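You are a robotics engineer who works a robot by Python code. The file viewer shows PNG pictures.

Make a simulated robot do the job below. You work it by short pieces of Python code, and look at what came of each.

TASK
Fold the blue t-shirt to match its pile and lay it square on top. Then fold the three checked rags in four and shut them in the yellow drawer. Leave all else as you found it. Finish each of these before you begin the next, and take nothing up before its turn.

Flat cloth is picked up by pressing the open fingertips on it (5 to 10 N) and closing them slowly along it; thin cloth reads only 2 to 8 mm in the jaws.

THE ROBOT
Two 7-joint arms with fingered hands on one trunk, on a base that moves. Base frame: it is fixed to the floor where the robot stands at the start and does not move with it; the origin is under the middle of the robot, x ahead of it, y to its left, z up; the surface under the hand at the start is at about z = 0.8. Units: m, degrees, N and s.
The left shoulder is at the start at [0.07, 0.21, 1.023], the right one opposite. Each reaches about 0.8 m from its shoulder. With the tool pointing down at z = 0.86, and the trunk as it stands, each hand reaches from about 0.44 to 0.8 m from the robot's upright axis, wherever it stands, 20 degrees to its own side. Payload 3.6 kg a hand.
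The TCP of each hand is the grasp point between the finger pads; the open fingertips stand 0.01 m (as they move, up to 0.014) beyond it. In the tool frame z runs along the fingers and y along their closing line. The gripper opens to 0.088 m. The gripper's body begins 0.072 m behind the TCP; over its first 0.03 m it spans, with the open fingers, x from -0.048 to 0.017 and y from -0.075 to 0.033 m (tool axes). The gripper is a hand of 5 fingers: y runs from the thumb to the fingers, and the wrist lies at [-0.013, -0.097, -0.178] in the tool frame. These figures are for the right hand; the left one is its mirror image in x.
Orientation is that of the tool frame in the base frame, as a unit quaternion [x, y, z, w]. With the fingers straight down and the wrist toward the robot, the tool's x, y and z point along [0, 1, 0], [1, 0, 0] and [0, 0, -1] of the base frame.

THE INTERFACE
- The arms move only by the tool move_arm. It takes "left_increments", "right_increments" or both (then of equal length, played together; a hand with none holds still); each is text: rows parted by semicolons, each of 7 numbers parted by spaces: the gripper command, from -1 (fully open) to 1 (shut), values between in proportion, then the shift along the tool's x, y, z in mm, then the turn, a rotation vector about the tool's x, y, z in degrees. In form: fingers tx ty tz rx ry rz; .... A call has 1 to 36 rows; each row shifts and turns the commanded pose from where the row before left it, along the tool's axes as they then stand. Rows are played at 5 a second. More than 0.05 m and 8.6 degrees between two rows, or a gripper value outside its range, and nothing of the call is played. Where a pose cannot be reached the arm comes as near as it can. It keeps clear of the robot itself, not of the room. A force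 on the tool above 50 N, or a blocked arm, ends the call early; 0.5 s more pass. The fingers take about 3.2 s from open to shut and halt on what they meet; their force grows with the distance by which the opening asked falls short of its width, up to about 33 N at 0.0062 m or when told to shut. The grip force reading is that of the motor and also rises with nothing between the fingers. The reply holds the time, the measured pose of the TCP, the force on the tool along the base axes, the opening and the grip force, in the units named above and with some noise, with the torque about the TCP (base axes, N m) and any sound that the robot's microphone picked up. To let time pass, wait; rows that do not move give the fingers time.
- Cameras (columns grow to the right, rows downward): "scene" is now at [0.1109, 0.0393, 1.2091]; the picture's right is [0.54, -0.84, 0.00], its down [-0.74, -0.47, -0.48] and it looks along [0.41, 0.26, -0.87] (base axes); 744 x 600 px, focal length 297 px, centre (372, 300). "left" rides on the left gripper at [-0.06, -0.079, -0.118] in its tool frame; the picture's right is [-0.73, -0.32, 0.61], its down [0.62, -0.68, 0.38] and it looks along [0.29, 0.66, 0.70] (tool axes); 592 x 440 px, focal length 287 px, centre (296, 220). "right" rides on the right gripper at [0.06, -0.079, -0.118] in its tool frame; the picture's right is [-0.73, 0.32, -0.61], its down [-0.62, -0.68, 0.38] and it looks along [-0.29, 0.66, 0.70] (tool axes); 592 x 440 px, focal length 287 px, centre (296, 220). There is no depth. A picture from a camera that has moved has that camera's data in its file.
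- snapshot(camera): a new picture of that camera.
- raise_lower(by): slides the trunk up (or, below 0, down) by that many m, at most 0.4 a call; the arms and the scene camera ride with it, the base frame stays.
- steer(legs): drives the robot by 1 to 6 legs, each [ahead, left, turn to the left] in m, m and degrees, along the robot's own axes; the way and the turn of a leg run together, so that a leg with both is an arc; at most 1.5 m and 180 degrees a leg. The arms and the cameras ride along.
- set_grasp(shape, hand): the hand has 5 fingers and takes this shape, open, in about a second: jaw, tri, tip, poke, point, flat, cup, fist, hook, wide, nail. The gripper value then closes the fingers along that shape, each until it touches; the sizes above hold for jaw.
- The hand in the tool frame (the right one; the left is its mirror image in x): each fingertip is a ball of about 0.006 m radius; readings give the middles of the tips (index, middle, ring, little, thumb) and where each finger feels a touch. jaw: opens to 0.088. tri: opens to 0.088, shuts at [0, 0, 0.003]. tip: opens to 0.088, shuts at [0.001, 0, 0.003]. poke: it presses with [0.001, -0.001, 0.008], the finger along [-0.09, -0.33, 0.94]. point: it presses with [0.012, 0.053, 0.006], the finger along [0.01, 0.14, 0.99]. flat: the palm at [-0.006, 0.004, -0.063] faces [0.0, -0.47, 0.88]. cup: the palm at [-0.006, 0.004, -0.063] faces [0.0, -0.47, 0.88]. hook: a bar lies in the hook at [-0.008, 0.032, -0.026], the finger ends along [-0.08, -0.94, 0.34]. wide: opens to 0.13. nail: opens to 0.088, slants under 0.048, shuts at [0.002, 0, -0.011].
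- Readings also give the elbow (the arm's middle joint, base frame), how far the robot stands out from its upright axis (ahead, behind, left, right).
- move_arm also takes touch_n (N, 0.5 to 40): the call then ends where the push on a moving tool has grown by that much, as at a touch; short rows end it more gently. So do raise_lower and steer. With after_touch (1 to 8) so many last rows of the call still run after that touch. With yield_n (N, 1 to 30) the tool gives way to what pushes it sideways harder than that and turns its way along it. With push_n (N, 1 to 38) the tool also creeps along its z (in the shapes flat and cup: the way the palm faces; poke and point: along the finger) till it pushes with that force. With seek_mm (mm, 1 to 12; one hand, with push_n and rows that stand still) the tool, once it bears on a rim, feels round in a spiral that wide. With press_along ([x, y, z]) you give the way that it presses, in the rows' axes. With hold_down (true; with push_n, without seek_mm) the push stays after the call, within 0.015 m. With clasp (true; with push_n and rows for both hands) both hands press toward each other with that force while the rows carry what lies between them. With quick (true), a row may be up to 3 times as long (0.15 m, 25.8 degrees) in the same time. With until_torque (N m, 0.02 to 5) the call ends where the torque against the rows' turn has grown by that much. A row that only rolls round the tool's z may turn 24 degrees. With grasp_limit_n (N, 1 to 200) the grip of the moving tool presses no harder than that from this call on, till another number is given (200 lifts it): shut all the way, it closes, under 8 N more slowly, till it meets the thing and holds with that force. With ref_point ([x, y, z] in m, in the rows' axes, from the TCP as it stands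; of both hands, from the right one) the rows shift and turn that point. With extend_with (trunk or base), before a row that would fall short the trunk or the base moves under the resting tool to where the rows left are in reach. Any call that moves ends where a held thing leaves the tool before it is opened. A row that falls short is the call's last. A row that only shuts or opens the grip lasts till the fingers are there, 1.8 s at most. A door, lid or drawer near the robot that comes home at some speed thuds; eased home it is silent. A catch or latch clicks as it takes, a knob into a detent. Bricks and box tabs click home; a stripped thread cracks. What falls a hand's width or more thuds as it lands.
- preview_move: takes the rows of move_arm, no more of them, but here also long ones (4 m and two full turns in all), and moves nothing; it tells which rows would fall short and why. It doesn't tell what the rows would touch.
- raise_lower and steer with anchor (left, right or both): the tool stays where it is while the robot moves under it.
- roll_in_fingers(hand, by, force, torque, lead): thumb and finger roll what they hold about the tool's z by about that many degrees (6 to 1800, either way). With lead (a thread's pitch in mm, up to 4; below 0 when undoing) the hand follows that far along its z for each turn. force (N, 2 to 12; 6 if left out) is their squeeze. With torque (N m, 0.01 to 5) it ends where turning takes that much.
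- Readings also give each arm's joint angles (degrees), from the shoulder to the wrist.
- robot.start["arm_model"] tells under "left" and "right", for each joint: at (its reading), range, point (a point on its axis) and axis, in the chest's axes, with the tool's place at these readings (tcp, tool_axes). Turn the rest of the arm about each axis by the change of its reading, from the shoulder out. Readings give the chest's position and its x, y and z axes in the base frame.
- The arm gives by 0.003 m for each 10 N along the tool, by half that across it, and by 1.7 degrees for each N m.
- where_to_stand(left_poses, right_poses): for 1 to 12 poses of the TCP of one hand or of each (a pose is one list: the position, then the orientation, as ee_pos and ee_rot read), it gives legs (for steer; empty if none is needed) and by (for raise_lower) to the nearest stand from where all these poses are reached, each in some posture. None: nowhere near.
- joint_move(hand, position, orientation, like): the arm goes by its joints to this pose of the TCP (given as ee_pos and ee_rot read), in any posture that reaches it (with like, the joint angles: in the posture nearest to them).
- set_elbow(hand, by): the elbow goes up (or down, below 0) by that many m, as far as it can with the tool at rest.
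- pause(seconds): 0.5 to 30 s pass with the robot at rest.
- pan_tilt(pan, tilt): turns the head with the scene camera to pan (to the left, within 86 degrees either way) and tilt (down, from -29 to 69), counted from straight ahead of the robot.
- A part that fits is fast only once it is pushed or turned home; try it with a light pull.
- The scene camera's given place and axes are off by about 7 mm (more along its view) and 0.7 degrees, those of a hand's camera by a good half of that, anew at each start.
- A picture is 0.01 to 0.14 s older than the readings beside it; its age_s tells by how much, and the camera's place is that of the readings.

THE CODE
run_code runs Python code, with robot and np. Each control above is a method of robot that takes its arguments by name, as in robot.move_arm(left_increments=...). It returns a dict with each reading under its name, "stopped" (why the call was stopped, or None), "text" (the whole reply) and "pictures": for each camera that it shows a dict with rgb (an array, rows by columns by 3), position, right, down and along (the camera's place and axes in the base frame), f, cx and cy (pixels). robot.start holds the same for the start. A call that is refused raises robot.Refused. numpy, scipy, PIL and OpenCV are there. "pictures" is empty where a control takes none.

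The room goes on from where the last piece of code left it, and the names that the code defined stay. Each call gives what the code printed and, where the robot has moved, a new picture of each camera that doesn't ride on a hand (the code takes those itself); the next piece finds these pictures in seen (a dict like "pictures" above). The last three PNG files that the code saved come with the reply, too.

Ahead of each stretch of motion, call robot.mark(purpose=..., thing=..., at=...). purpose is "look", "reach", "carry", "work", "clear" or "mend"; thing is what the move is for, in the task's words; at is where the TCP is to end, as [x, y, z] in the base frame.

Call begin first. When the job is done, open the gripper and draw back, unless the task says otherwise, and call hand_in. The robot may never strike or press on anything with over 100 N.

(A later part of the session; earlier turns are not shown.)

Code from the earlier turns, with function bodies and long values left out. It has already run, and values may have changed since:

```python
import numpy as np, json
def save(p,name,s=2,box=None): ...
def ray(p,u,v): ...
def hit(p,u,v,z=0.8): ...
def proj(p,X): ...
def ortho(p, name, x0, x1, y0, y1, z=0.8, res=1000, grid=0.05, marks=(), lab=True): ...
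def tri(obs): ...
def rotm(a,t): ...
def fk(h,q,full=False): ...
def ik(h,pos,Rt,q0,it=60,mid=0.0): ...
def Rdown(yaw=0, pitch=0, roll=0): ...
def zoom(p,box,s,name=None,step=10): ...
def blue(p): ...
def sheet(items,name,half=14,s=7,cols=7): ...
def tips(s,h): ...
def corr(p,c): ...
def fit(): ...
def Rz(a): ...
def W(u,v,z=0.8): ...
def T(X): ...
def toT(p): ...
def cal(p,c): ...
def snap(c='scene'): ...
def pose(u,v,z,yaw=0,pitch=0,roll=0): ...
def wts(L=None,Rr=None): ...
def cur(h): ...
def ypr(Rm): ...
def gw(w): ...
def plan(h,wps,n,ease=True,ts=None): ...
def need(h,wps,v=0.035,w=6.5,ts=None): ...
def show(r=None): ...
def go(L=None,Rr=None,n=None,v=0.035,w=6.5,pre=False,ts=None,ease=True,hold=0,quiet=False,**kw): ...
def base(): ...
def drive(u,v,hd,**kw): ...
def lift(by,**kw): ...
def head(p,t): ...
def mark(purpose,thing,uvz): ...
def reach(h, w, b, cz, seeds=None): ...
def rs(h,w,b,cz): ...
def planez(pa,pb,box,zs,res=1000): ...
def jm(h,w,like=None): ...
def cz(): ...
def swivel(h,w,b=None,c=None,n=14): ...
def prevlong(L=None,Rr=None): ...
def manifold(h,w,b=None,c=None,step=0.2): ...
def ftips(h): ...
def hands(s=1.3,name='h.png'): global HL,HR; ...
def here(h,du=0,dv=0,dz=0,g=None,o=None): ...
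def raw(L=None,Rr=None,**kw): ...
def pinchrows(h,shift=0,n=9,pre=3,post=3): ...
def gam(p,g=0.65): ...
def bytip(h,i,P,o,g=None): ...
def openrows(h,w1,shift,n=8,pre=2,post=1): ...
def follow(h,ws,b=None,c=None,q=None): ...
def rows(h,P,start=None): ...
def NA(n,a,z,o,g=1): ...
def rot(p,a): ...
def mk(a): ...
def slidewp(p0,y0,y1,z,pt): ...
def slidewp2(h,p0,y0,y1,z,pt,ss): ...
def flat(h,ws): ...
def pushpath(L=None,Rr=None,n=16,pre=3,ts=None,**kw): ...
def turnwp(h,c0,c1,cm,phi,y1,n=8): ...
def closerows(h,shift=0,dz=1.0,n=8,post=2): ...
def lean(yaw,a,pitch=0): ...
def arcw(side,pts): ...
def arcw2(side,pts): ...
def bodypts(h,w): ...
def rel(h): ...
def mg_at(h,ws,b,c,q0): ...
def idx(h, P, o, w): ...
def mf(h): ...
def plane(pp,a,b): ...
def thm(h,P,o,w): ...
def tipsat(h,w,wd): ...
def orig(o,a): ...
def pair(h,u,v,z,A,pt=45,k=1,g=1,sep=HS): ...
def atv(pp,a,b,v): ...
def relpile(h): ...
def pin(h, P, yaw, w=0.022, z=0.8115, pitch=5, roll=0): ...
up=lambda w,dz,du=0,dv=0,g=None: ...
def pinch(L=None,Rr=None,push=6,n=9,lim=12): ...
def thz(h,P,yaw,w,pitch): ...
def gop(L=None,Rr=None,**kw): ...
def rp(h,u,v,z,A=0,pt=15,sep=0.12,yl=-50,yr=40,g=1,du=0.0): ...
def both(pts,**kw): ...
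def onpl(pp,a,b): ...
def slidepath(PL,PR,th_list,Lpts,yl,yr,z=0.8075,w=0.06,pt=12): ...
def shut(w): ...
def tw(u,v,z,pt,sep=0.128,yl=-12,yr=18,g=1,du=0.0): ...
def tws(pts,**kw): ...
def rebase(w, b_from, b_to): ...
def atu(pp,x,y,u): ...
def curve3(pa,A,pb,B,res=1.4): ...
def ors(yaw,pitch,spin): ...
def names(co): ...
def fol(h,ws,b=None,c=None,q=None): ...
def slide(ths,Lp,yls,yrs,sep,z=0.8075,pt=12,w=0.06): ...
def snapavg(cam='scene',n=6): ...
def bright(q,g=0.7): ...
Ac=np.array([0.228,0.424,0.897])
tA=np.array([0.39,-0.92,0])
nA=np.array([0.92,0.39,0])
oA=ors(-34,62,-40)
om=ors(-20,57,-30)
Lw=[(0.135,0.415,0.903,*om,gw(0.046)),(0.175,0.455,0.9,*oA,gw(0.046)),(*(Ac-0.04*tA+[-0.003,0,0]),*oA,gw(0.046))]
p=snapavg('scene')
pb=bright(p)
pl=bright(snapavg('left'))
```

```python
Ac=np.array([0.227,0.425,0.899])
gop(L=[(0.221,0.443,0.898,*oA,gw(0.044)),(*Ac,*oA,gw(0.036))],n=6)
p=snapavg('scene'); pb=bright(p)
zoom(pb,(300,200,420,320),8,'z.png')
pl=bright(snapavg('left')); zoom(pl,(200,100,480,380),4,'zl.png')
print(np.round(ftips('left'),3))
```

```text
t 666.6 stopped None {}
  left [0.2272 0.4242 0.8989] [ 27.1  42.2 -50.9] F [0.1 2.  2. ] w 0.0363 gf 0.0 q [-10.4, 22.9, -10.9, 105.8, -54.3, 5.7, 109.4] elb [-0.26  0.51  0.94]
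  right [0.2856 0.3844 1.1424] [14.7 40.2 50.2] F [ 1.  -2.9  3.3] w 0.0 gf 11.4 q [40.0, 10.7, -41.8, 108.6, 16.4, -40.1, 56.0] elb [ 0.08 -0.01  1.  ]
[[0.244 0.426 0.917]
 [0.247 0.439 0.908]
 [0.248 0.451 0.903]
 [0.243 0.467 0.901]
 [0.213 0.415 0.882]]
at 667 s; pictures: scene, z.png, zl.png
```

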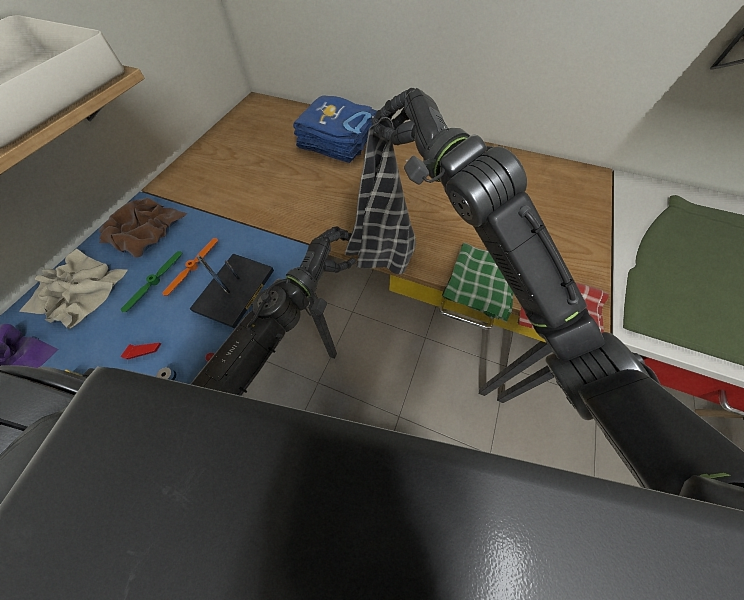

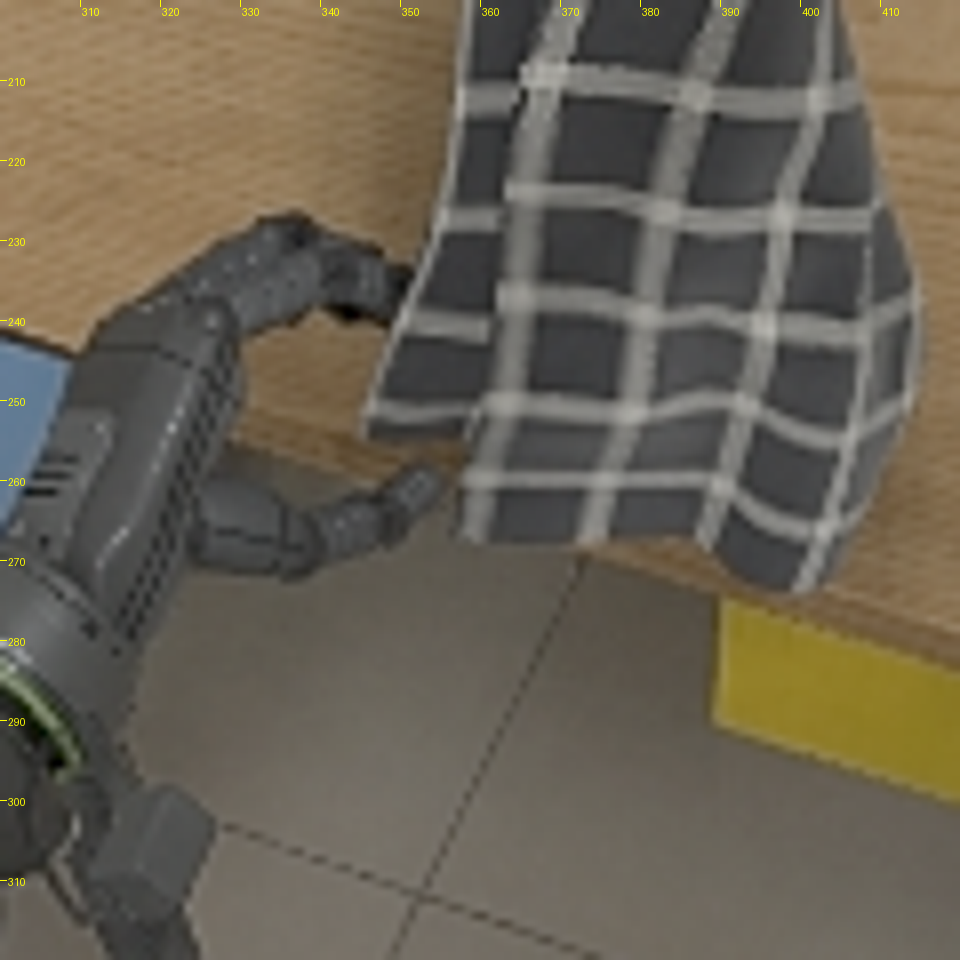

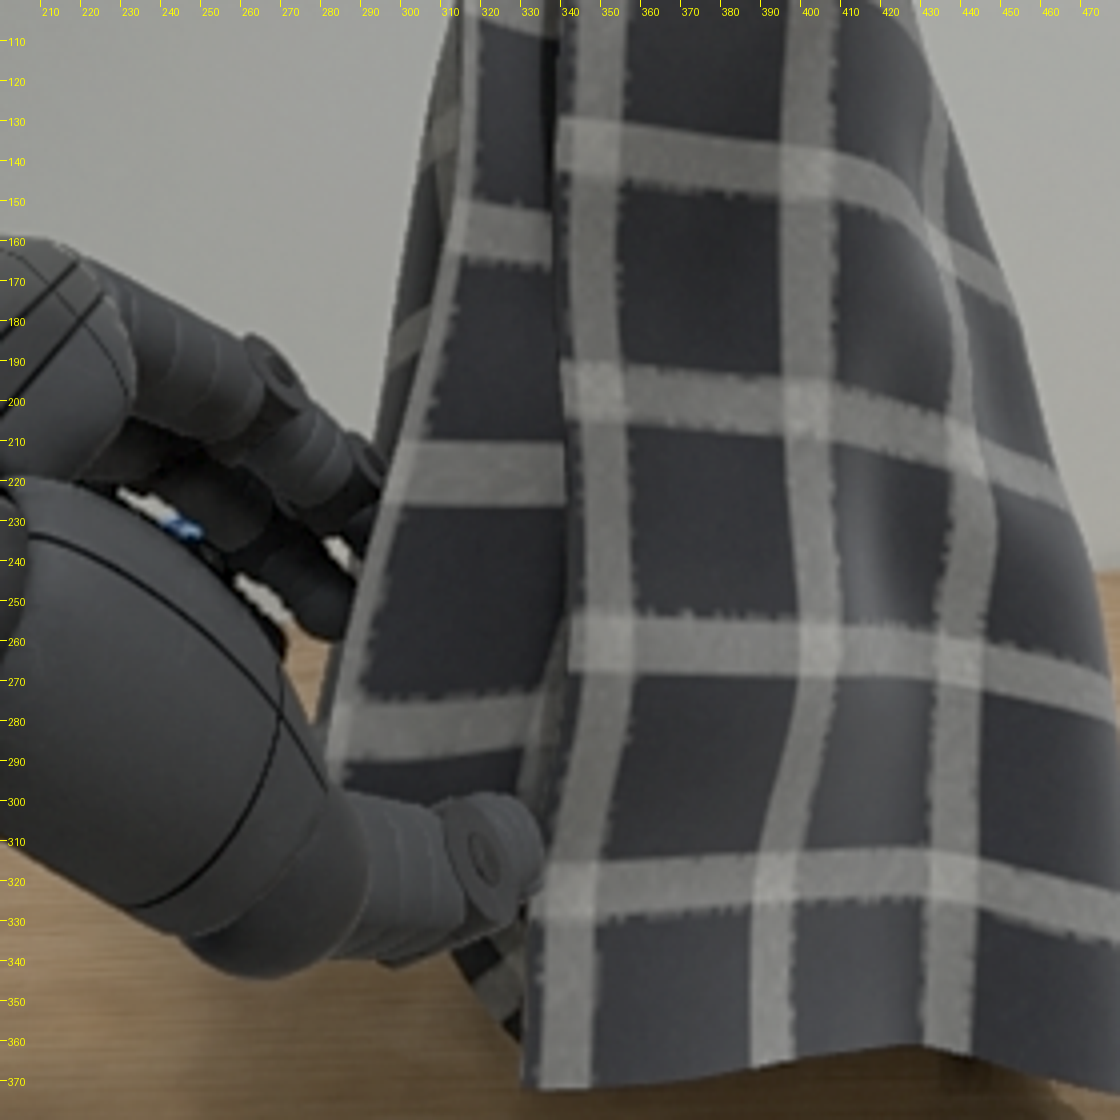

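```python
gop(L=[(0.2285,0.4225,0.899,*oA,1)],n=7,hold=3,grasp_limit_n=12)
p=snapavg('scene'); pb=bright(p)
zoom(pb,(300,200,420,320),8,'z.png')
pl=bright(snapavg('left')); zoom(pl,(200,100,480,380),4,'zl.png')
```

```text
t 670.0 stopped None {}
  left [0.2289 0.4226 0.8991] [ 26.7  42.6 -50.3] F [0.5 1.5 4.1] w 0.0 gf 11.8 q [-10.1, 22.8, -11.2, 105.6, -54.5, 5.5, 108.9] elb [-0.25  0.51  0.94]
  right [0.2855 0.3845 1.142 ] [14.7 40.2 50.2] F [ 0.7 -2.7  1.7] w 0.0 gf 12.3 q [39.9, 10.7, -41.8, 108.5, 16.3, -40.1, 56.0] elb [ 0.08 -0.01  1.  ]
at 671 s; pictures: scene, z.png, zl.png
```

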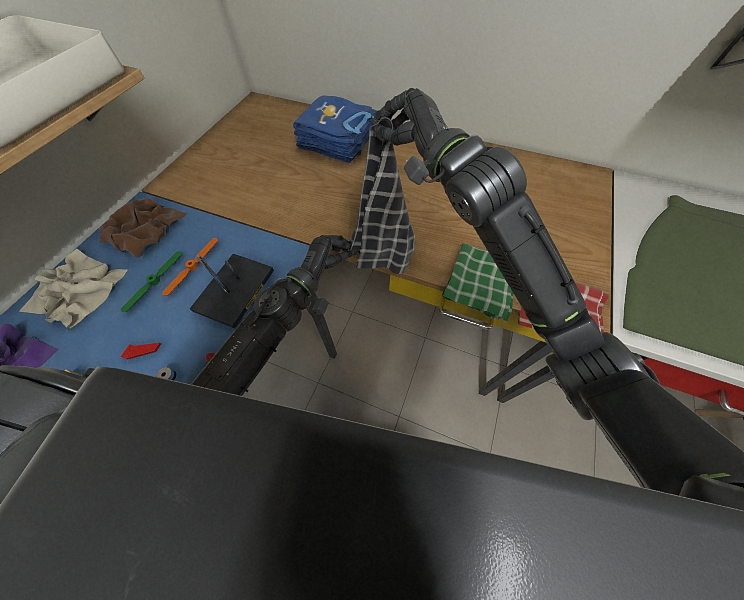

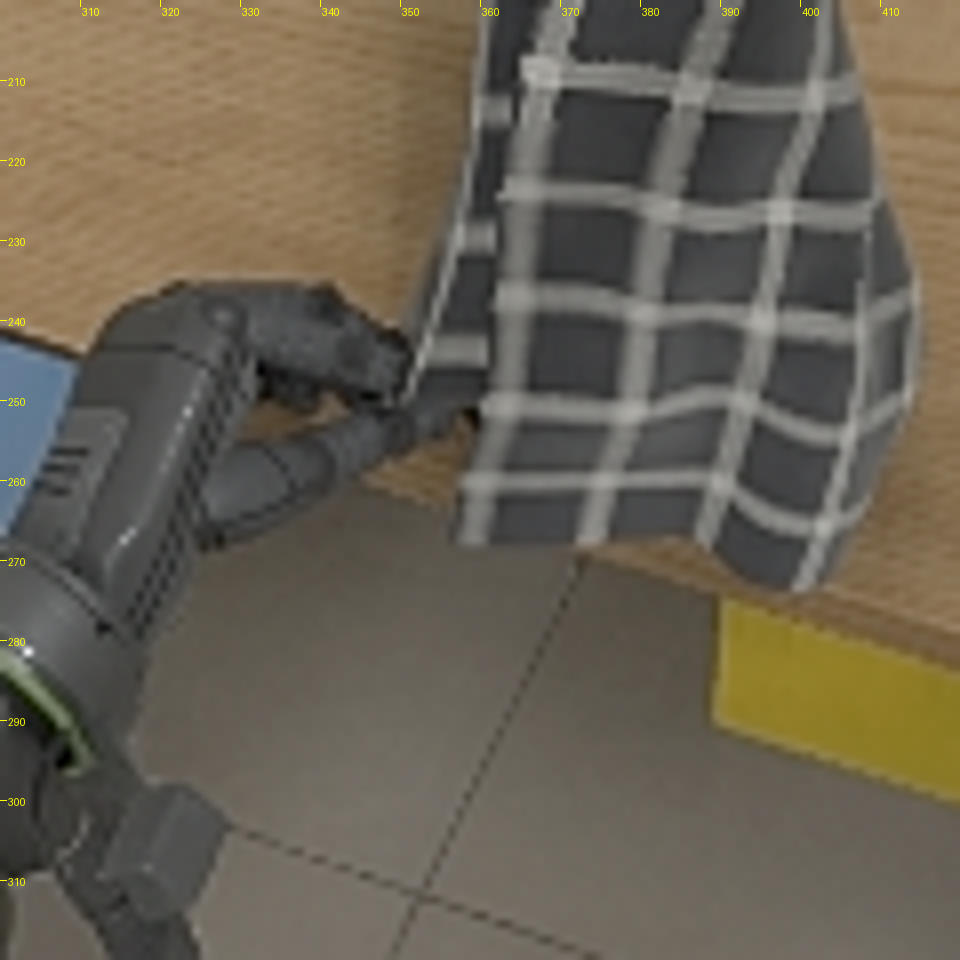

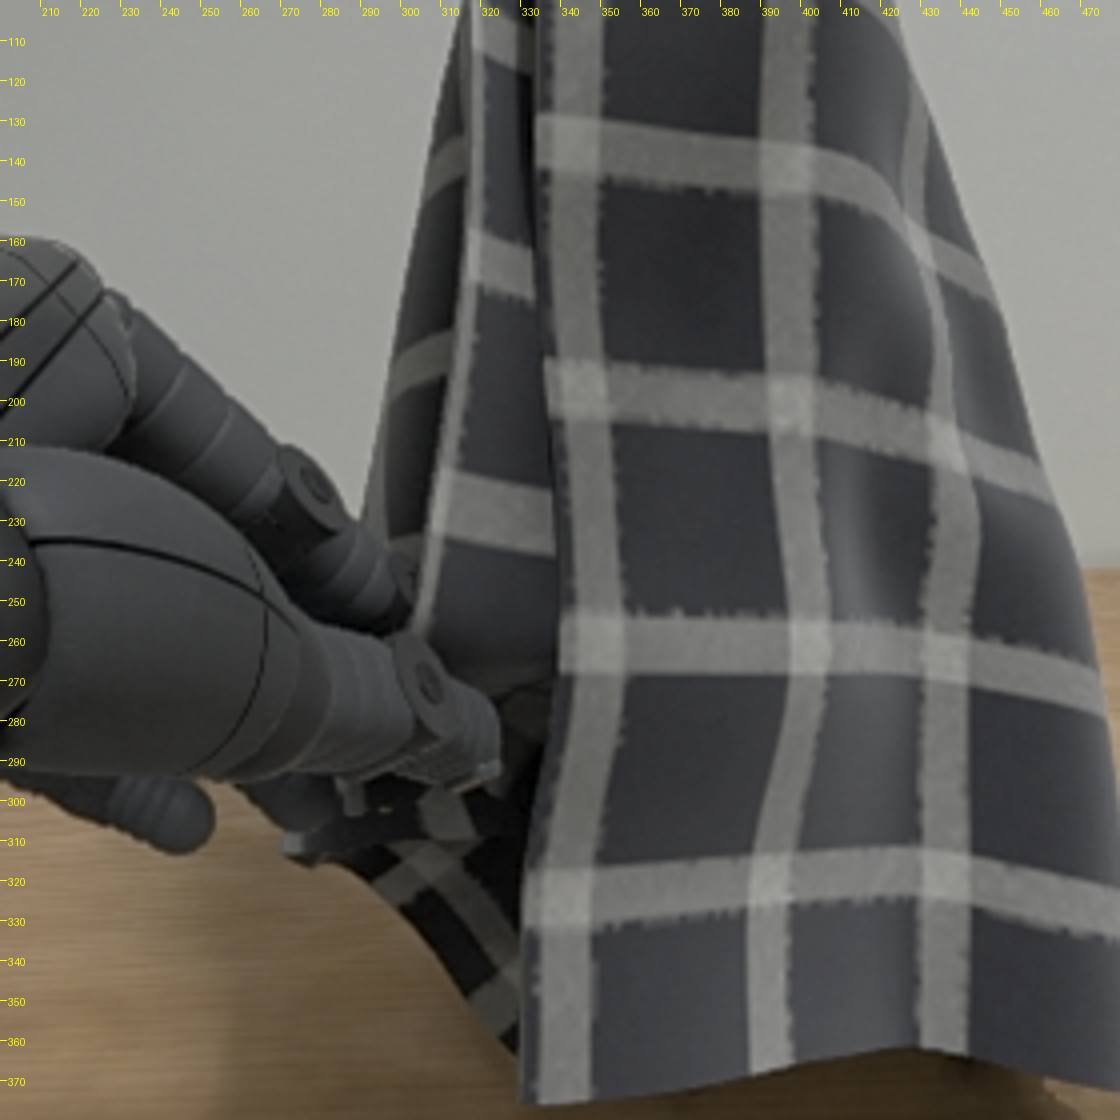

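```python
PL,_=cur('left'); PR,_=cur('right')
m0=(PL+PR)/2; d0=(PL-PR)/np.linalg.norm(PL-PR); m1=np.array([0.215,0.378,1.135]); d1=np.array([0,1.,0])
oL0=np.array(oA); oL1=np.array([6,42,6]); oR0=np.array([15,40,50]); oR1=np.array([14,42,38])
Lw=[];Rw=[]
for s,sep in ((0.25,0.243),(0.5,0.24),(0.75,0.243),(1,0.25)):
    om=np.arccos(d0@d1); d=(np.sin((1-s)*om)*d0+np.sin(s*om)*d1)/np.sin(om); m=m0+(m1-m0)*s
    Lw.append((*(m+d*sep/2),*(oL0+(oL1-oL0)*s),1)); Rw.append((*(m-d*sep/2),*(oR0+(oR1-oR0)*s),1))
fol('left',Lw); fol('right',Rw)
gop(L=Lw,Rr=Rw,v=0.025,pre=True)
```

```text
left [0.223, 0.456, 0.946, 21.58, 42.421, -36.302] [ -6  44 -20 118 -32 -17  97] err 0.000 mg 26 elb [-0.25  0.6   0.99] wr [0.03 0.5  0.98] pin 0.18
   left [0.218, 0.482, 1.002, 16.387, 42.281, -22.201] [  0  57 -23 129 -17 -35  85] err 0.000 mg 15 elb [-0.23  0.65  1.05] wr [0.02 0.51 1.05] pin 0.20
   left [0.216, 0.498, 1.065, 11.193, 42.14, -8.101] [ 12  65 -25 137  -2 -51  73] err 0.000 mg 7 elb [-0.21  0.67  1.09] wr [0.02 0.5  1.13] pin 0.24
   left [0.215, 0.503, 1.135, 6.0, 42.0, 6.0] [ 37  67 -36 141   9 -69  64] err 0.000 mg 2 elb [-0.17  0.69  1.13] wr [0.03 0.48 1.2 ] pin 0.27
right [0.271, 0.338, 1.153, 14.75, 40.5, 47.0] [ 41  19 -43 118  16 -45  62] err 0.000 mg 25 elb [ 0.08 -0.06  1.01] wr [0.16 0.17 1.17]
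   right [0.254, 0.3, 1.154, 14.5, 41.0, 44.0] [ 40  27 -43 127  14 -49  66] err 0.000 mg 17 elb [ 0.08 -0.1   1.02] wr [0.14 0.13 1.18]
   right [0.235, 0.27, 1.148, 14.25, 41.5, 41.0] [ 37  33 -43 134  11 -52  69] err 0.000 mg 9 elb [ 0.06 -0.13  1.02] wr [0.11 0.11 1.18]
   right [0.215, 0.253, 1.135, 14.0, 42.0, 38.0] [ 33  35 -43 140   6 -56  70] err 0.000 mg 4 elb [ 0.05 -0.15  1.01] wr [0.09 0.1  1.17]
14 rows: every row is in reach
left fingertips at the last pose, as now bent (base frame): [[0.126, 0.531, 1.136], [0.119, 0.543, 1.134], [0.111, 0.554, 1.137], [0.099, 0.563, 1.148], [0.117, 0.532, 1.13]]
right fingertips at the last pose, as now bent (base frame): [[0.167, 0.295, 1.139], [0.175, 0.287, 1.133], [0.181, 0.276, 1.124], [0.189, 0.261, 1.125], [0.163, 0.288, 1.134]]
at 671 s; pictures: scene
```

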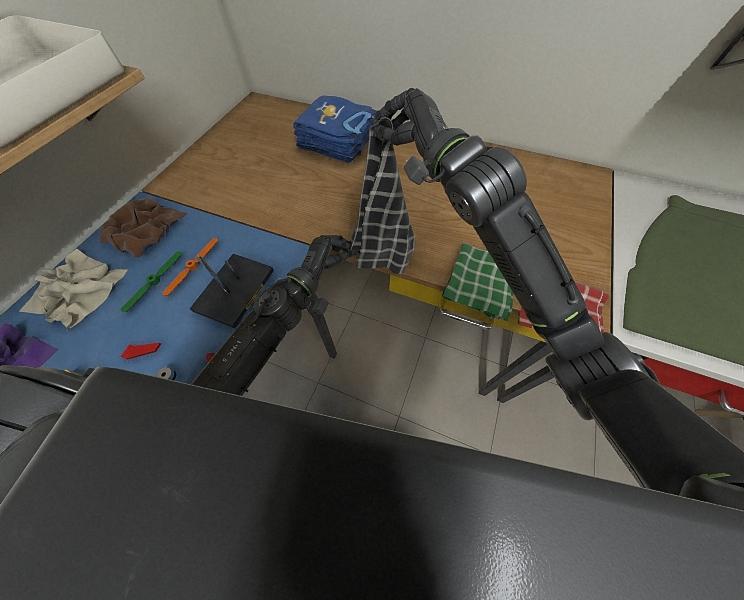

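```python
mark('work','black checked rag',(0.215,0.503,1.135))
drive(-0.287,0.18,10)
PL,RL=cur('left'); PR,RR=cur('right')
m0=(PL+PR)/2; d0=(PL-PR)/np.linalg.norm(PL-PR); m1=np.array([0.215,0.378,1.135]); d1=np.array([0,1.,0])
oL0=np.array(ypr(RL)); oL1=np.array([6,44,6]); oR0=np.array(ypr(RR)); oR1=np.array([14,42,38])
Lw=[];Rw=[]
for s,sep in ((0.25,0.243),(0.5,0.24),(0.75,0.243),(1,0.25)):
    om=np.arccos(d0@d1); d=(np.sin((1-s)*om)*d0+np.sin(s*om)*d1)/np.sin(om); m=m0+(m1-m0)*s
    Lw.append((*(m+d*sep/2),*(oL0+(oL1-oL0)*s),1)); Rw.append((*(m-d*sep/2),*(oR0+(oR1-oR0)*s),1))
gop(L=Lw,Rr=Rw,n=18,ts=[0.25,0.5,0.75,1],hold=3)
p=snapavg('scene'); pb=bright(p)
zoom(pb,(230,60,530,330),3.5,'z.png')
hands()
```

```text
base [-0.289  0.18   9.7  ] None [0.59, 0.27, 0.39, 0.31]
t 677.0 stopped None {}
  left [0.2135 0.503  1.1375] [ 6.2 43.9  5.8] F [0.4 0.7 1.5] w 0.0 gf 11.9 q [42.5, 61.3, -41.2, 134.5, 5.9, -67.6, 62.2] elb [-0.18  0.68  1.12]
  right [0.214  0.253  1.1358] [14.  41.8 37.9] F [ 1.9 -2.   3.1] w 0.0 gf 11.9 q [29.8, 29.0, -33.5, 132.7, 15.6, -52.4, 56.4] elb [-0.   -0.12  0.99]
at 679 s; pictures: scene, z.png, h.png
```

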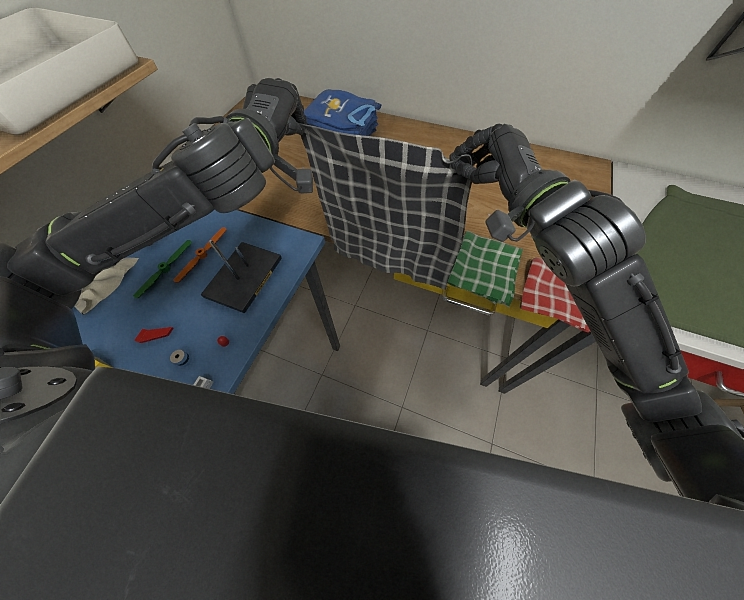

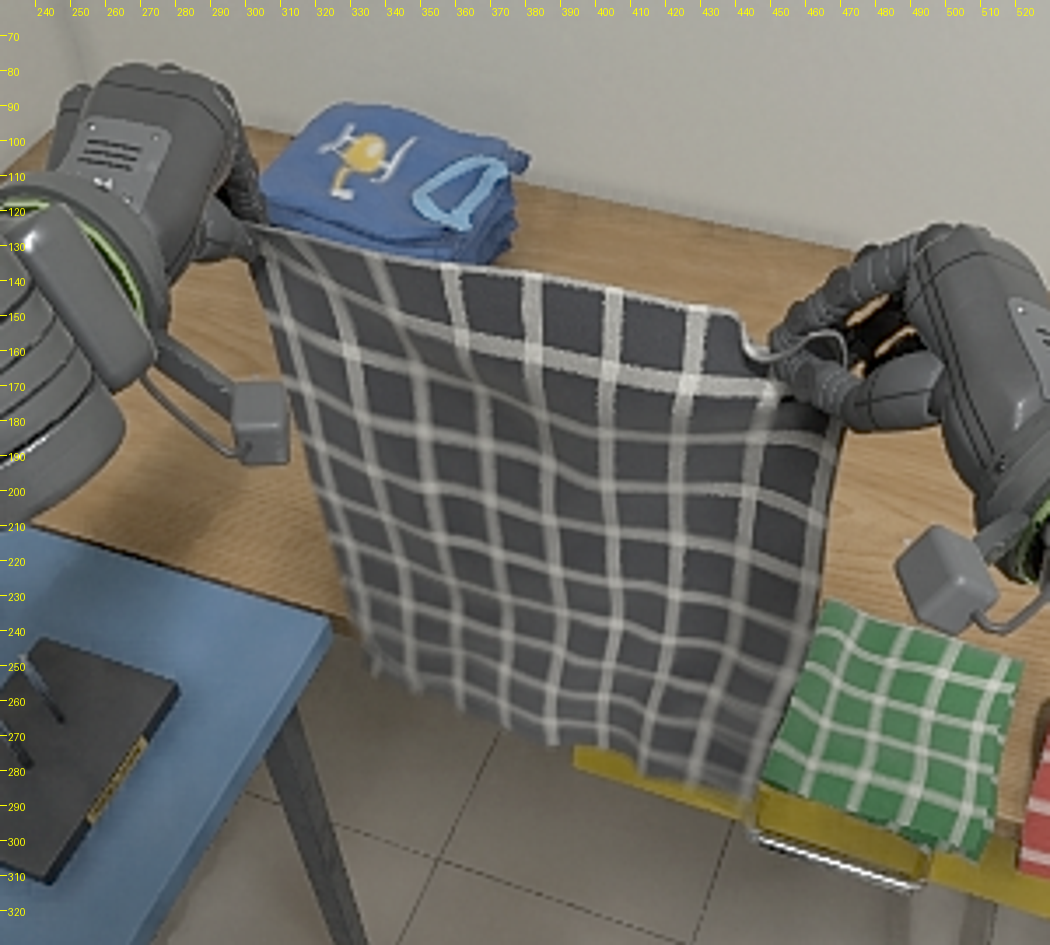

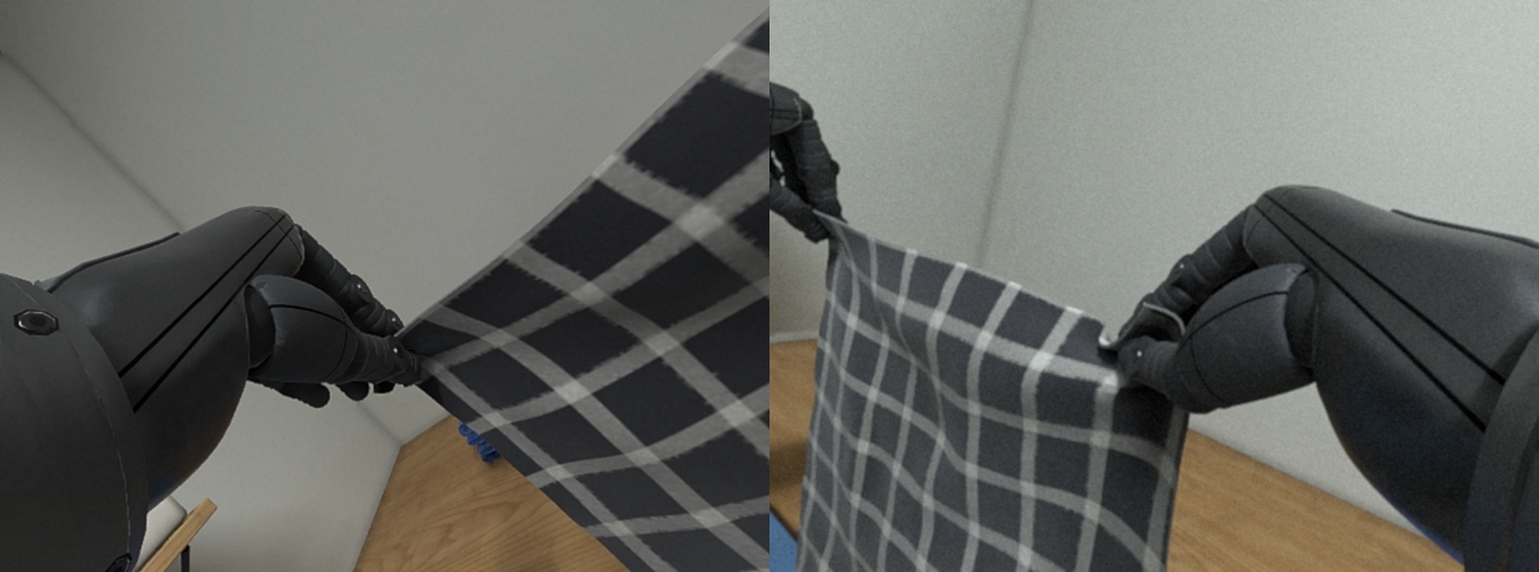

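```python
p=snapavg('scene'); pb=bright(p)
zoom(pb,(300,200,480,320),6,'z.png')
for u in (0.2,0.215,0.23):
    print(u,[np.round(atu(pb,*q,u),3) for q in [(336,253),(388,272),(443,289),(471,170),(302,123)]])
```

```text
0.2 [array([0.2  , 0.472, 0.849]), array([0.2  , 0.341, 0.84 ]), array([0.2  , 0.211, 0.842]), array([0.2  , 0.231, 1.139]), array([0.2  , 0.489, 1.15 ])]
0.215 [array([0.215, 0.483, 0.826]), array([0.215, 0.346, 0.817]), array([0.215, 0.211, 0.82 ]), array([0.215, 0.232, 1.129]), array([0.215, 0.499, 1.14 ])]
0.23 [array([0.23 , 0.493, 0.804]), array([0.23 , 0.35 , 0.794]), array([0.23 , 0.21 , 0.797]), array([0.23 , 0.232, 1.118]), array([0.23, 0.51, 1.13])]
at 680 s; pictures: z.png
```

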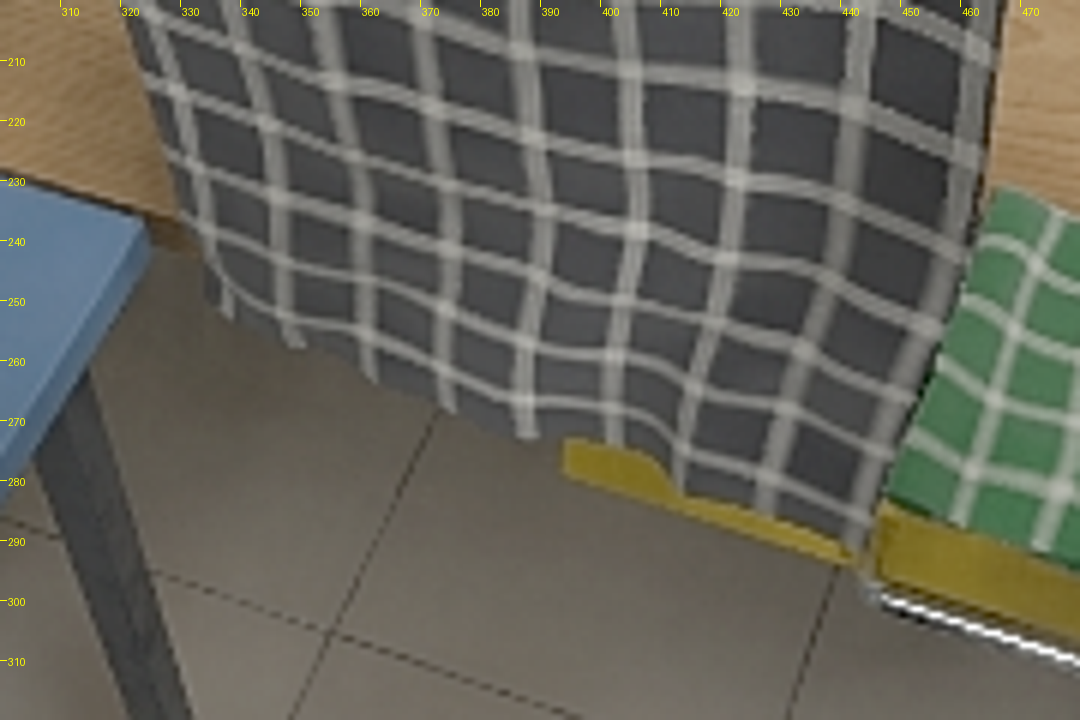

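```python
def tb(u,z,ptl,ptr=None,vc=0.398,sep=0.254,yl=6,rl=6,yr=14,rr=38,g=1):
    return (u,vc+sep/2,z,yl,ptl,rl,g),(u,vc-sep/2,z,yr,ptr or ptl,rr,g)
pts=[tb(0.218,1.11,44,42,vc=0.393),tb(0.232,1.078,44,42),tb(0.295,1.076,44,42),tb(0.358,1.058,44,42),tb(0.42,0.99,44,42),tb(0.46,0.90,42,40)]
Lw=[a for a,b in pts]; Rw=[b for a,b in pts]
fol('left',Lw); fol('right',Rw)
mark('work','black checked rag',Lw[-1])
gop(L=Lw,Rr=Rw,v=0.022)
p=snapavg('scene'); pb=bright(p)
ortho(pb,'o.png',0.2,0.6,0.1,0.65,z=0.803,res=2000)
hands()
```

```text
left [0.218, 0.52, 1.11, 6.0, 44.0, 6.0] [ 37  64 -41 131   2 -60  65] err 0.000 mg 13 elb [-0.19  0.68  1.11] wr [0.03 0.49 1.17] pin 0.26
   left [0.232, 0.525, 1.078, 6.0, 44.0, 6.0] [ 32  60 -40 126  -3 -56  66] err 0.000 mg 18 elb [-0.19  0.67  1.09] wr [0.04 0.5  1.14] pin 0.24
   left [0.295, 0.525, 1.076, 6.0, 44.0, 6.0] [ 39  50 -42 112  -2 -52  58] err 0.000 mg 29 elb [-0.14  0.64  1.07] wr [0.1  0.5  1.14] pin 0.21
   left [0.358, 0.525, 1.058, 6.0, 44.0, 6.0] [ 45  40 -43  95  -3 -44  54] err 0.000 mg 36 elb [-0.1   0.61  1.06] wr [0.17 0.5  1.12] pin 0.19
   left [0.42, 0.525, 0.99, 6.0, 44.0, 6.0] [ 47  27 -43  70 -15 -29  58] err 0.000 mg 49 elb [-0.06  0.55  1.04] wr [0.23 0.5  1.05] pin 0.18
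   left [0.46, 0.525, 0.9, 6.0, 42.0, 6.0] [ 51   0   3  28 -71   1  65] err 0.000 mg 23 elb [-0.    0.44  1.05] wr [0.27 0.5  0.97] pin 0.23
right [0.218, 0.266, 1.11, 14.0, 42.0, 38.0] [ 29  28 -38 128  11 -47  58] err 0.000 mg 16 elb [-0.01 -0.12  0.99] wr [0.09 0.11 1.14]
   right [0.232, 0.271, 1.078, 14.0, 42.0, 38.0] [ 27  27 -39 123   8 -40  58] err 0.000 mg 21 elb [-0.02 -0.11  0.98] wr [0.11 0.12 1.11]
   right [0.295, 0.271, 1.076, 14.0, 42.0, 38.0] [ 36  28 -41 109  15 -33  56] err 0.000 mg 34 elb [ 0.01 -0.11  1.01] wr [0.17 0.12 1.11]
   right [0.358, 0.271, 1.058, 14.0, 42.0, 38.0] [ 44  27 -46  92  22 -22  52] err 0.000 mg 49 elb [ 0.04 -0.1   1.03] wr [0.23 0.12 1.09]
   right [0.42, 0.271, 0.99, 14.0, 42.0, 38.0] [ 52  22 -59  65  31  -1  49] err 0.000 mg 45 elb [ 0.07 -0.07  1.05] wr [0.29 0.12 1.02]
   right [0.46, 0.271, 0.9, 14.0, 40.0, 38.0] [ 63  -2 -97   5  41  33  73] err 0.010 mg 3 elb [0.07 0.07 1.08] wr [0.33 0.12 0.95]
t 686.2 stopped None {}
  left [0.4624 0.5256 0.899 ] [ 6.2 42.3  6.1] F [ 0.5 -0.5  1.9] w 0.0 gf 11.5 q [50.3, 7.7, -26.2, 32.6, -65.6, -8.2, 87.6] elb [-0.01  0.47  1.05]
  right [0.4624 0.2715 0.901 ] [14.  40.3 37.8] F [ 1.9 -1.4  3.3] w 0.0 gf 12.3 q [61.4, 4.0, -84.5, 16.2, 33.1, 28.6, 67.5] elb [0.08 0.04 1.08]
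at 686 s; pictures: scene, o.png, h.png
```

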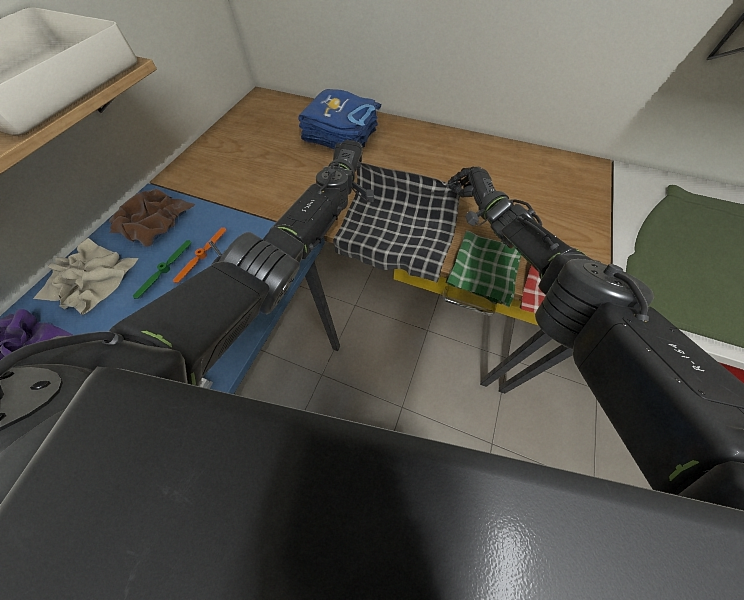

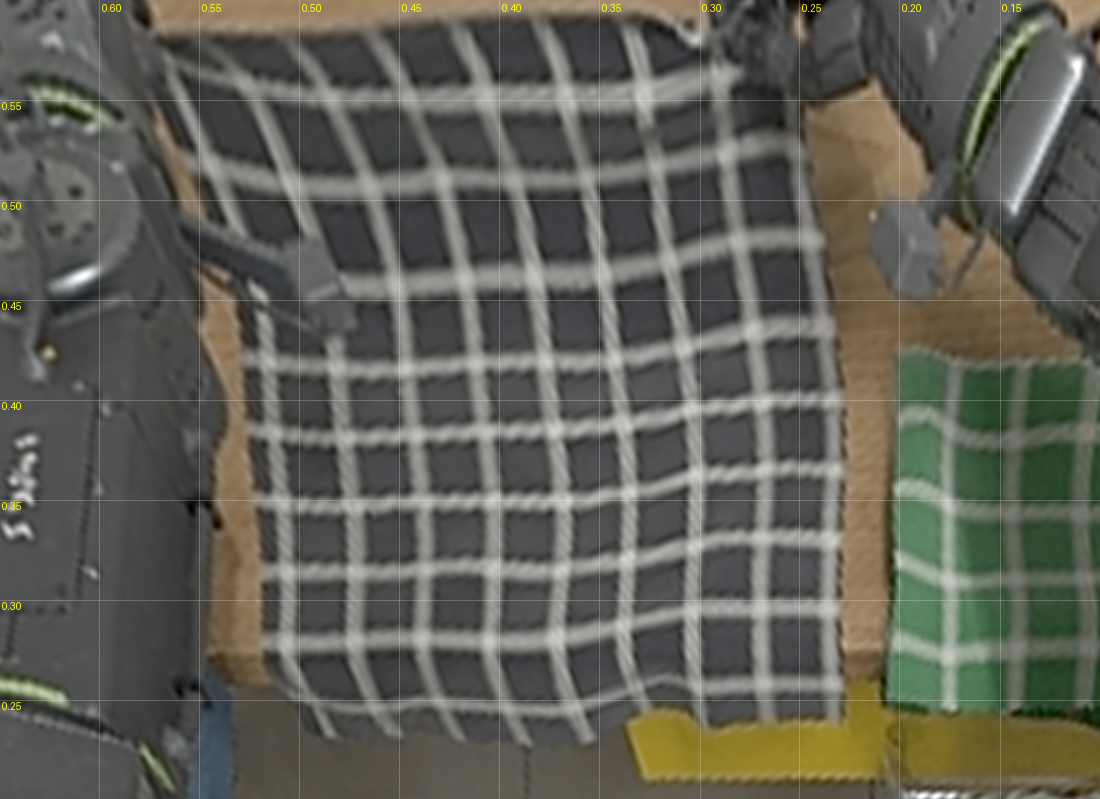

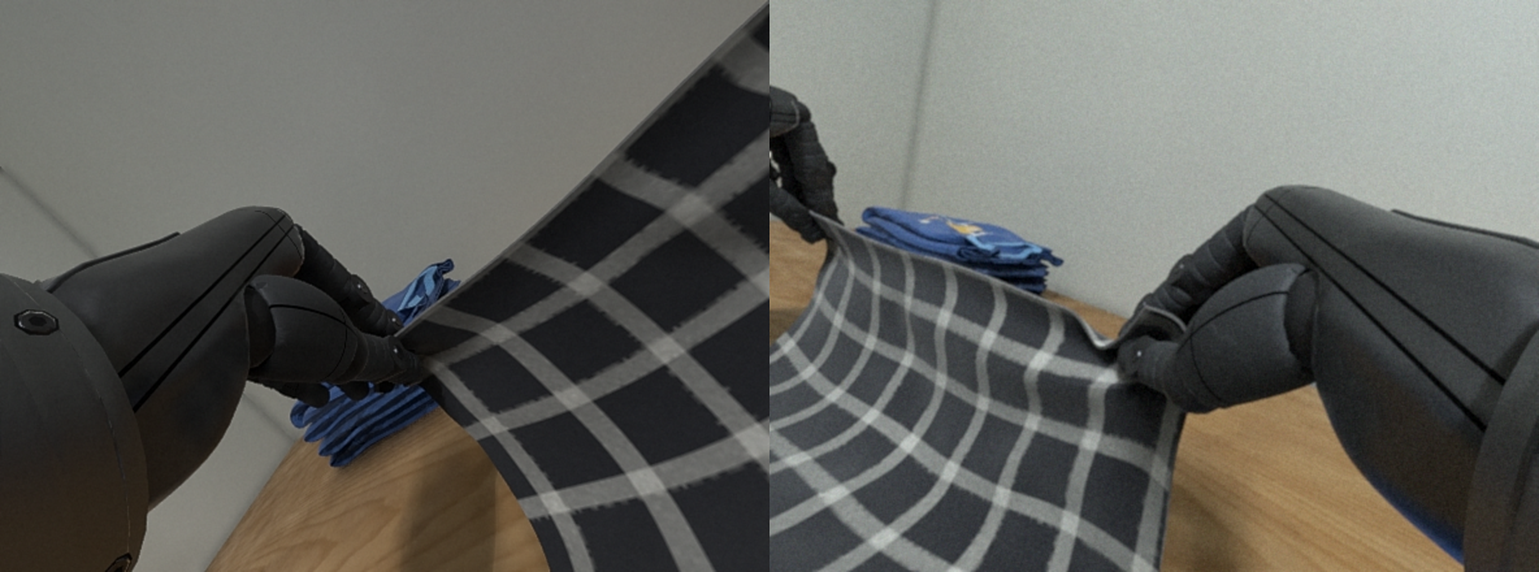

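```python
B8=(-0.232,0.18,9.7)
pts=[tb(0.45,0.89,42,40),tb(0.385,0.885,42,40),tb(0.33,0.875,42,40),tb(0.295,0.852,40,38),tb(0.275,0.822,38,36,rr=32),tb(0.215,0.825,45,45,rr=30)]
fol('left',[a for a,b in pts],b=B8); fol('right',[b for a,b in pts],b=B8)
```

```text
left [0.45, 0.525, 0.89, 6.0, 42.0, 6.0] [ 37  22 -37  63 -34 -21  70] err 0.000 mg 45 elb [-0.03  0.53  1.  ] wr [0.26 0.5  0.96] pin 0.16
   left [0.385, 0.525, 0.885, 6.0, 42.0, 6.0] [ 25  30 -35  82 -32 -28  68] err 0.000 mg 53 elb [-0.09  0.56  0.98] wr [0.2  0.5  0.95] pin 0.15
   left [0.33, 0.525, 0.875, 6.0, 42.0, 6.0] [ 13  34 -30  93 -34 -29  69] err 0.000 mg 50 elb [-0.14  0.57  0.97] wr [0.14 0.5  0.94] pin 0.15
   left [0.295, 0.525, 0.852, 6.0, 40.0, 6.0] [  6  35 -27  97 -36 -29  69] err 0.000 mg 46 elb [-0.17  0.57  0.97] wr [0.11 0.5  0.93] pin 0.16
   left [0.275, 0.525, 0.822, 6.0, 38.0, 6.0] [  2  33 -25  96 -38 -27  69] err 0.000 mg 48 elb [-0.19  0.56  0.96] wr [0.09 0.5  0.9 ] pin 0.17
   left [0.215, 0.525, 0.825, 6.0, 45.0, 6.0] [-15  23  -9 103 -62 -14  80] err 0.000 mg 41 elb [-0.26  0.5   0.94] wr [0.02 0.5  0.88] pin 0.20
right [0.45, 0.271, 0.89, 14.0, 40.0, 38.0] [ 46  18 -62  56  39  10  39] err 0.000 mg 41 elb [ 0.1  -0.05  1.02] wr [0.32 0.12 0.93]
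   right [0.385, 0.271, 0.885, 14.0, 40.0, 38.0] [ 28  19 -44  76  35  -1  25] err 0.000 mg 42 elb [ 0.04 -0.07  0.97] wr [0.26 0.12 0.92]
   right [0.33, 0.271, 0.875, 14.0, 40.0, 38.0] [ 15  17 -36  87  30  -6  21] err 0.000 mg 40 elb [-0.02 -0.07  0.94] wr [0.2  0.12 0.91]
   right [0.295, 0.271, 0.852, 14.0, 38.0, 38.0] [  9  16 -35  91  26  -6  21] err 0.000 mg 39 elb [-0.05 -0.07  0.93] wr [0.17 0.12 0.9 ]
   right [0.275, 0.271, 0.822, 14.0, 36.0, 32.0] [  2  10 -29  91  15 -10  20] err 0.000 mg 32 elb [-0.09 -0.05  0.92] wr [0.14 0.13 0.88]
   right [0.215, 0.271, 0.825, 14.0, 45.0, 30.0] [-11   7 -27  97   7   1  14] err 0.000 mg 29 elb [-0.16 -0.04  0.92] wr [0.07 0.13 0.86]
at 686 s; pictures: none, as the robot has not moved
```

```python
mark('work','black checked rag',(0.519,0.525,0.9))
drive(-0.232,0.18,9.7)
show()
p=snapavg('scene'); pb=bright(p)
ortho(pb,'o.png',0.2,0.6,0.1,0.65,z=0.803,res=2000)
print(bodypts('right',tb(0.275,0.822,38,36,rr=32)[1]))
```

```text
base [-0.232  0.181 10.3  ] None [0.81, 0.27, 0.3, 0.27]
t 688.0 stopped None {}
  left [0.5189 0.5258 0.8994] [ 6.2 42.4  6.2] F [0.4 0.2 1.3] w 0.0 gf 11.9 q [50.3, 7.7, -26.2, 32.6, -65.6, -8.2, 87.6] elb [0.05 0.47 1.05]
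  right [0.5188 0.2712 0.9008] [14.  40.3 37.9] F [ 1.6 -1.2  3.5] w 0.0 gf 12.2 q [61.4, 3.3, -85.0, 14.5, 32.7, 29.6, 68.5] elb [0.14 0.04 1.08]
{'cam': [0.141, 0.225, 0.882], 'wrist': [0.142, 0.129, 0.882], 'b0': [0.21, 0.166, 0.816], 'b1': [0.295, 0.188, 0.879], 'b2': [0.177, 0.215, 0.844], 'b3': [0.262, 0.236, 0.907], 'thumb_open': [0.252, 0.266, 0.804], 'index': [0.289, 0.281, 0.834], 'little': [0.305, 0.24, 0.827]}
at 688 s; pictures: scene, o.png
```

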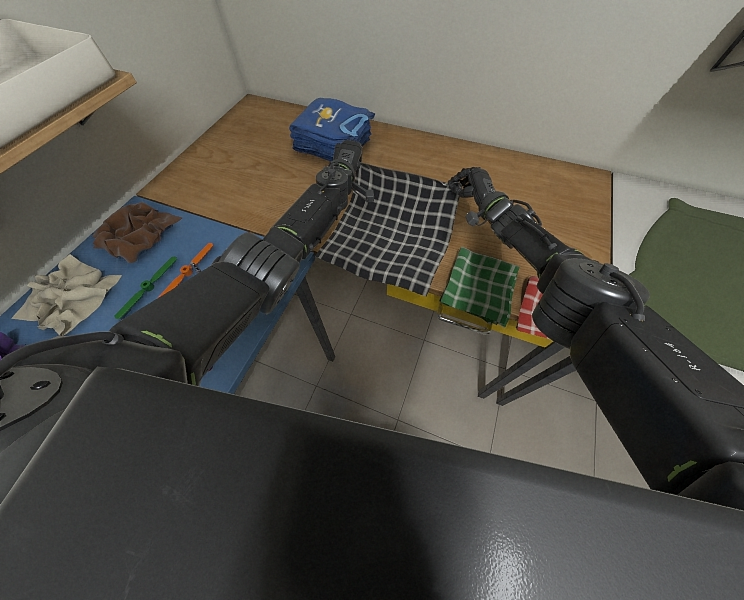

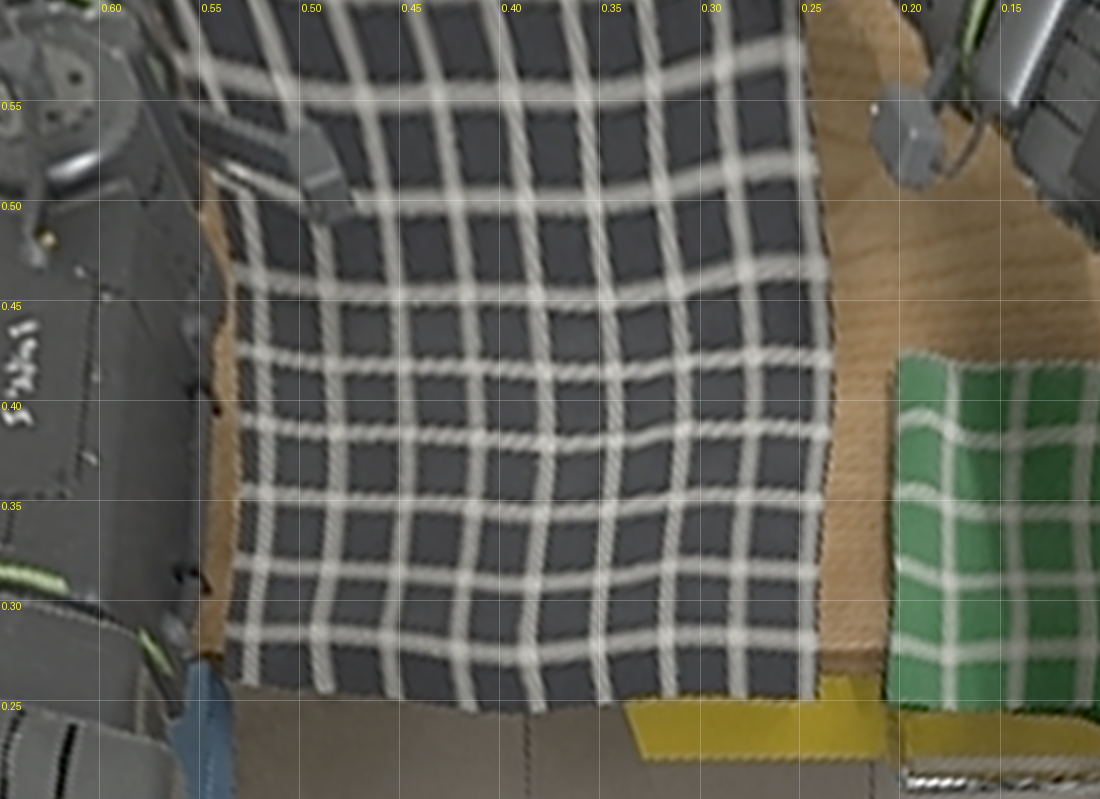

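```python
pts=[tb(0.45,0.90,42,40),tb(0.385,0.888,42,40,rr=36),tb(0.33,0.875,42,39,rr=33),tb(0.293,0.852,40,38,rr=30),tb(0.274,0.824,38,36,rr=27)]
Lw=[a for a,b in pts]; Rw=[b for a,b in pts]
mark('work','black checked rag',Lw[-1])
gop(L=Lw,Rr=Rw,v=0.02)
p=snapavg('scene'); pb=bright(p)
ortho(pb,'o.png',0.2,0.6,0.1,0.65,z=0.806,res=2000)
hands()
print(np.round(ftips('left'),3),np.round(ftips('right'),3))
```

```text
t 693.1 stopped None {}
  left [0.2722 0.5252 0.826 ] [ 5.9 38.   6.2] F [ 0.4 -0.7  1.7] w 0.0 gf 12.0 q [1.0, 33.4, -25.0, 98.3, -37.7, -27.6, 67.9] elb [-0.2   0.56  0.96]
  right [0.2741 0.2712 0.827 ] [14.2 36.1 26.8] F [ 1.8 -1.3  3. ] w 0.0 gf 11.9 q [-2.2, 5.0, -24.8, 95.7, 6.3, -14.2, 19.1] elb [-0.11 -0.03  0.92]
[[0.278 0.523 0.825]
 [0.273 0.535 0.824]
 [0.268 0.548 0.826]
 [0.259 0.559 0.837]
 [0.27  0.525 0.819]] [[0.277 0.277 0.828]
 [0.282 0.267 0.823]
 [0.285 0.253 0.817]
 [0.287 0.237 0.821]
 [0.272 0.272 0.825]]
at 693 s; pictures: scene, o.png, h.png
```

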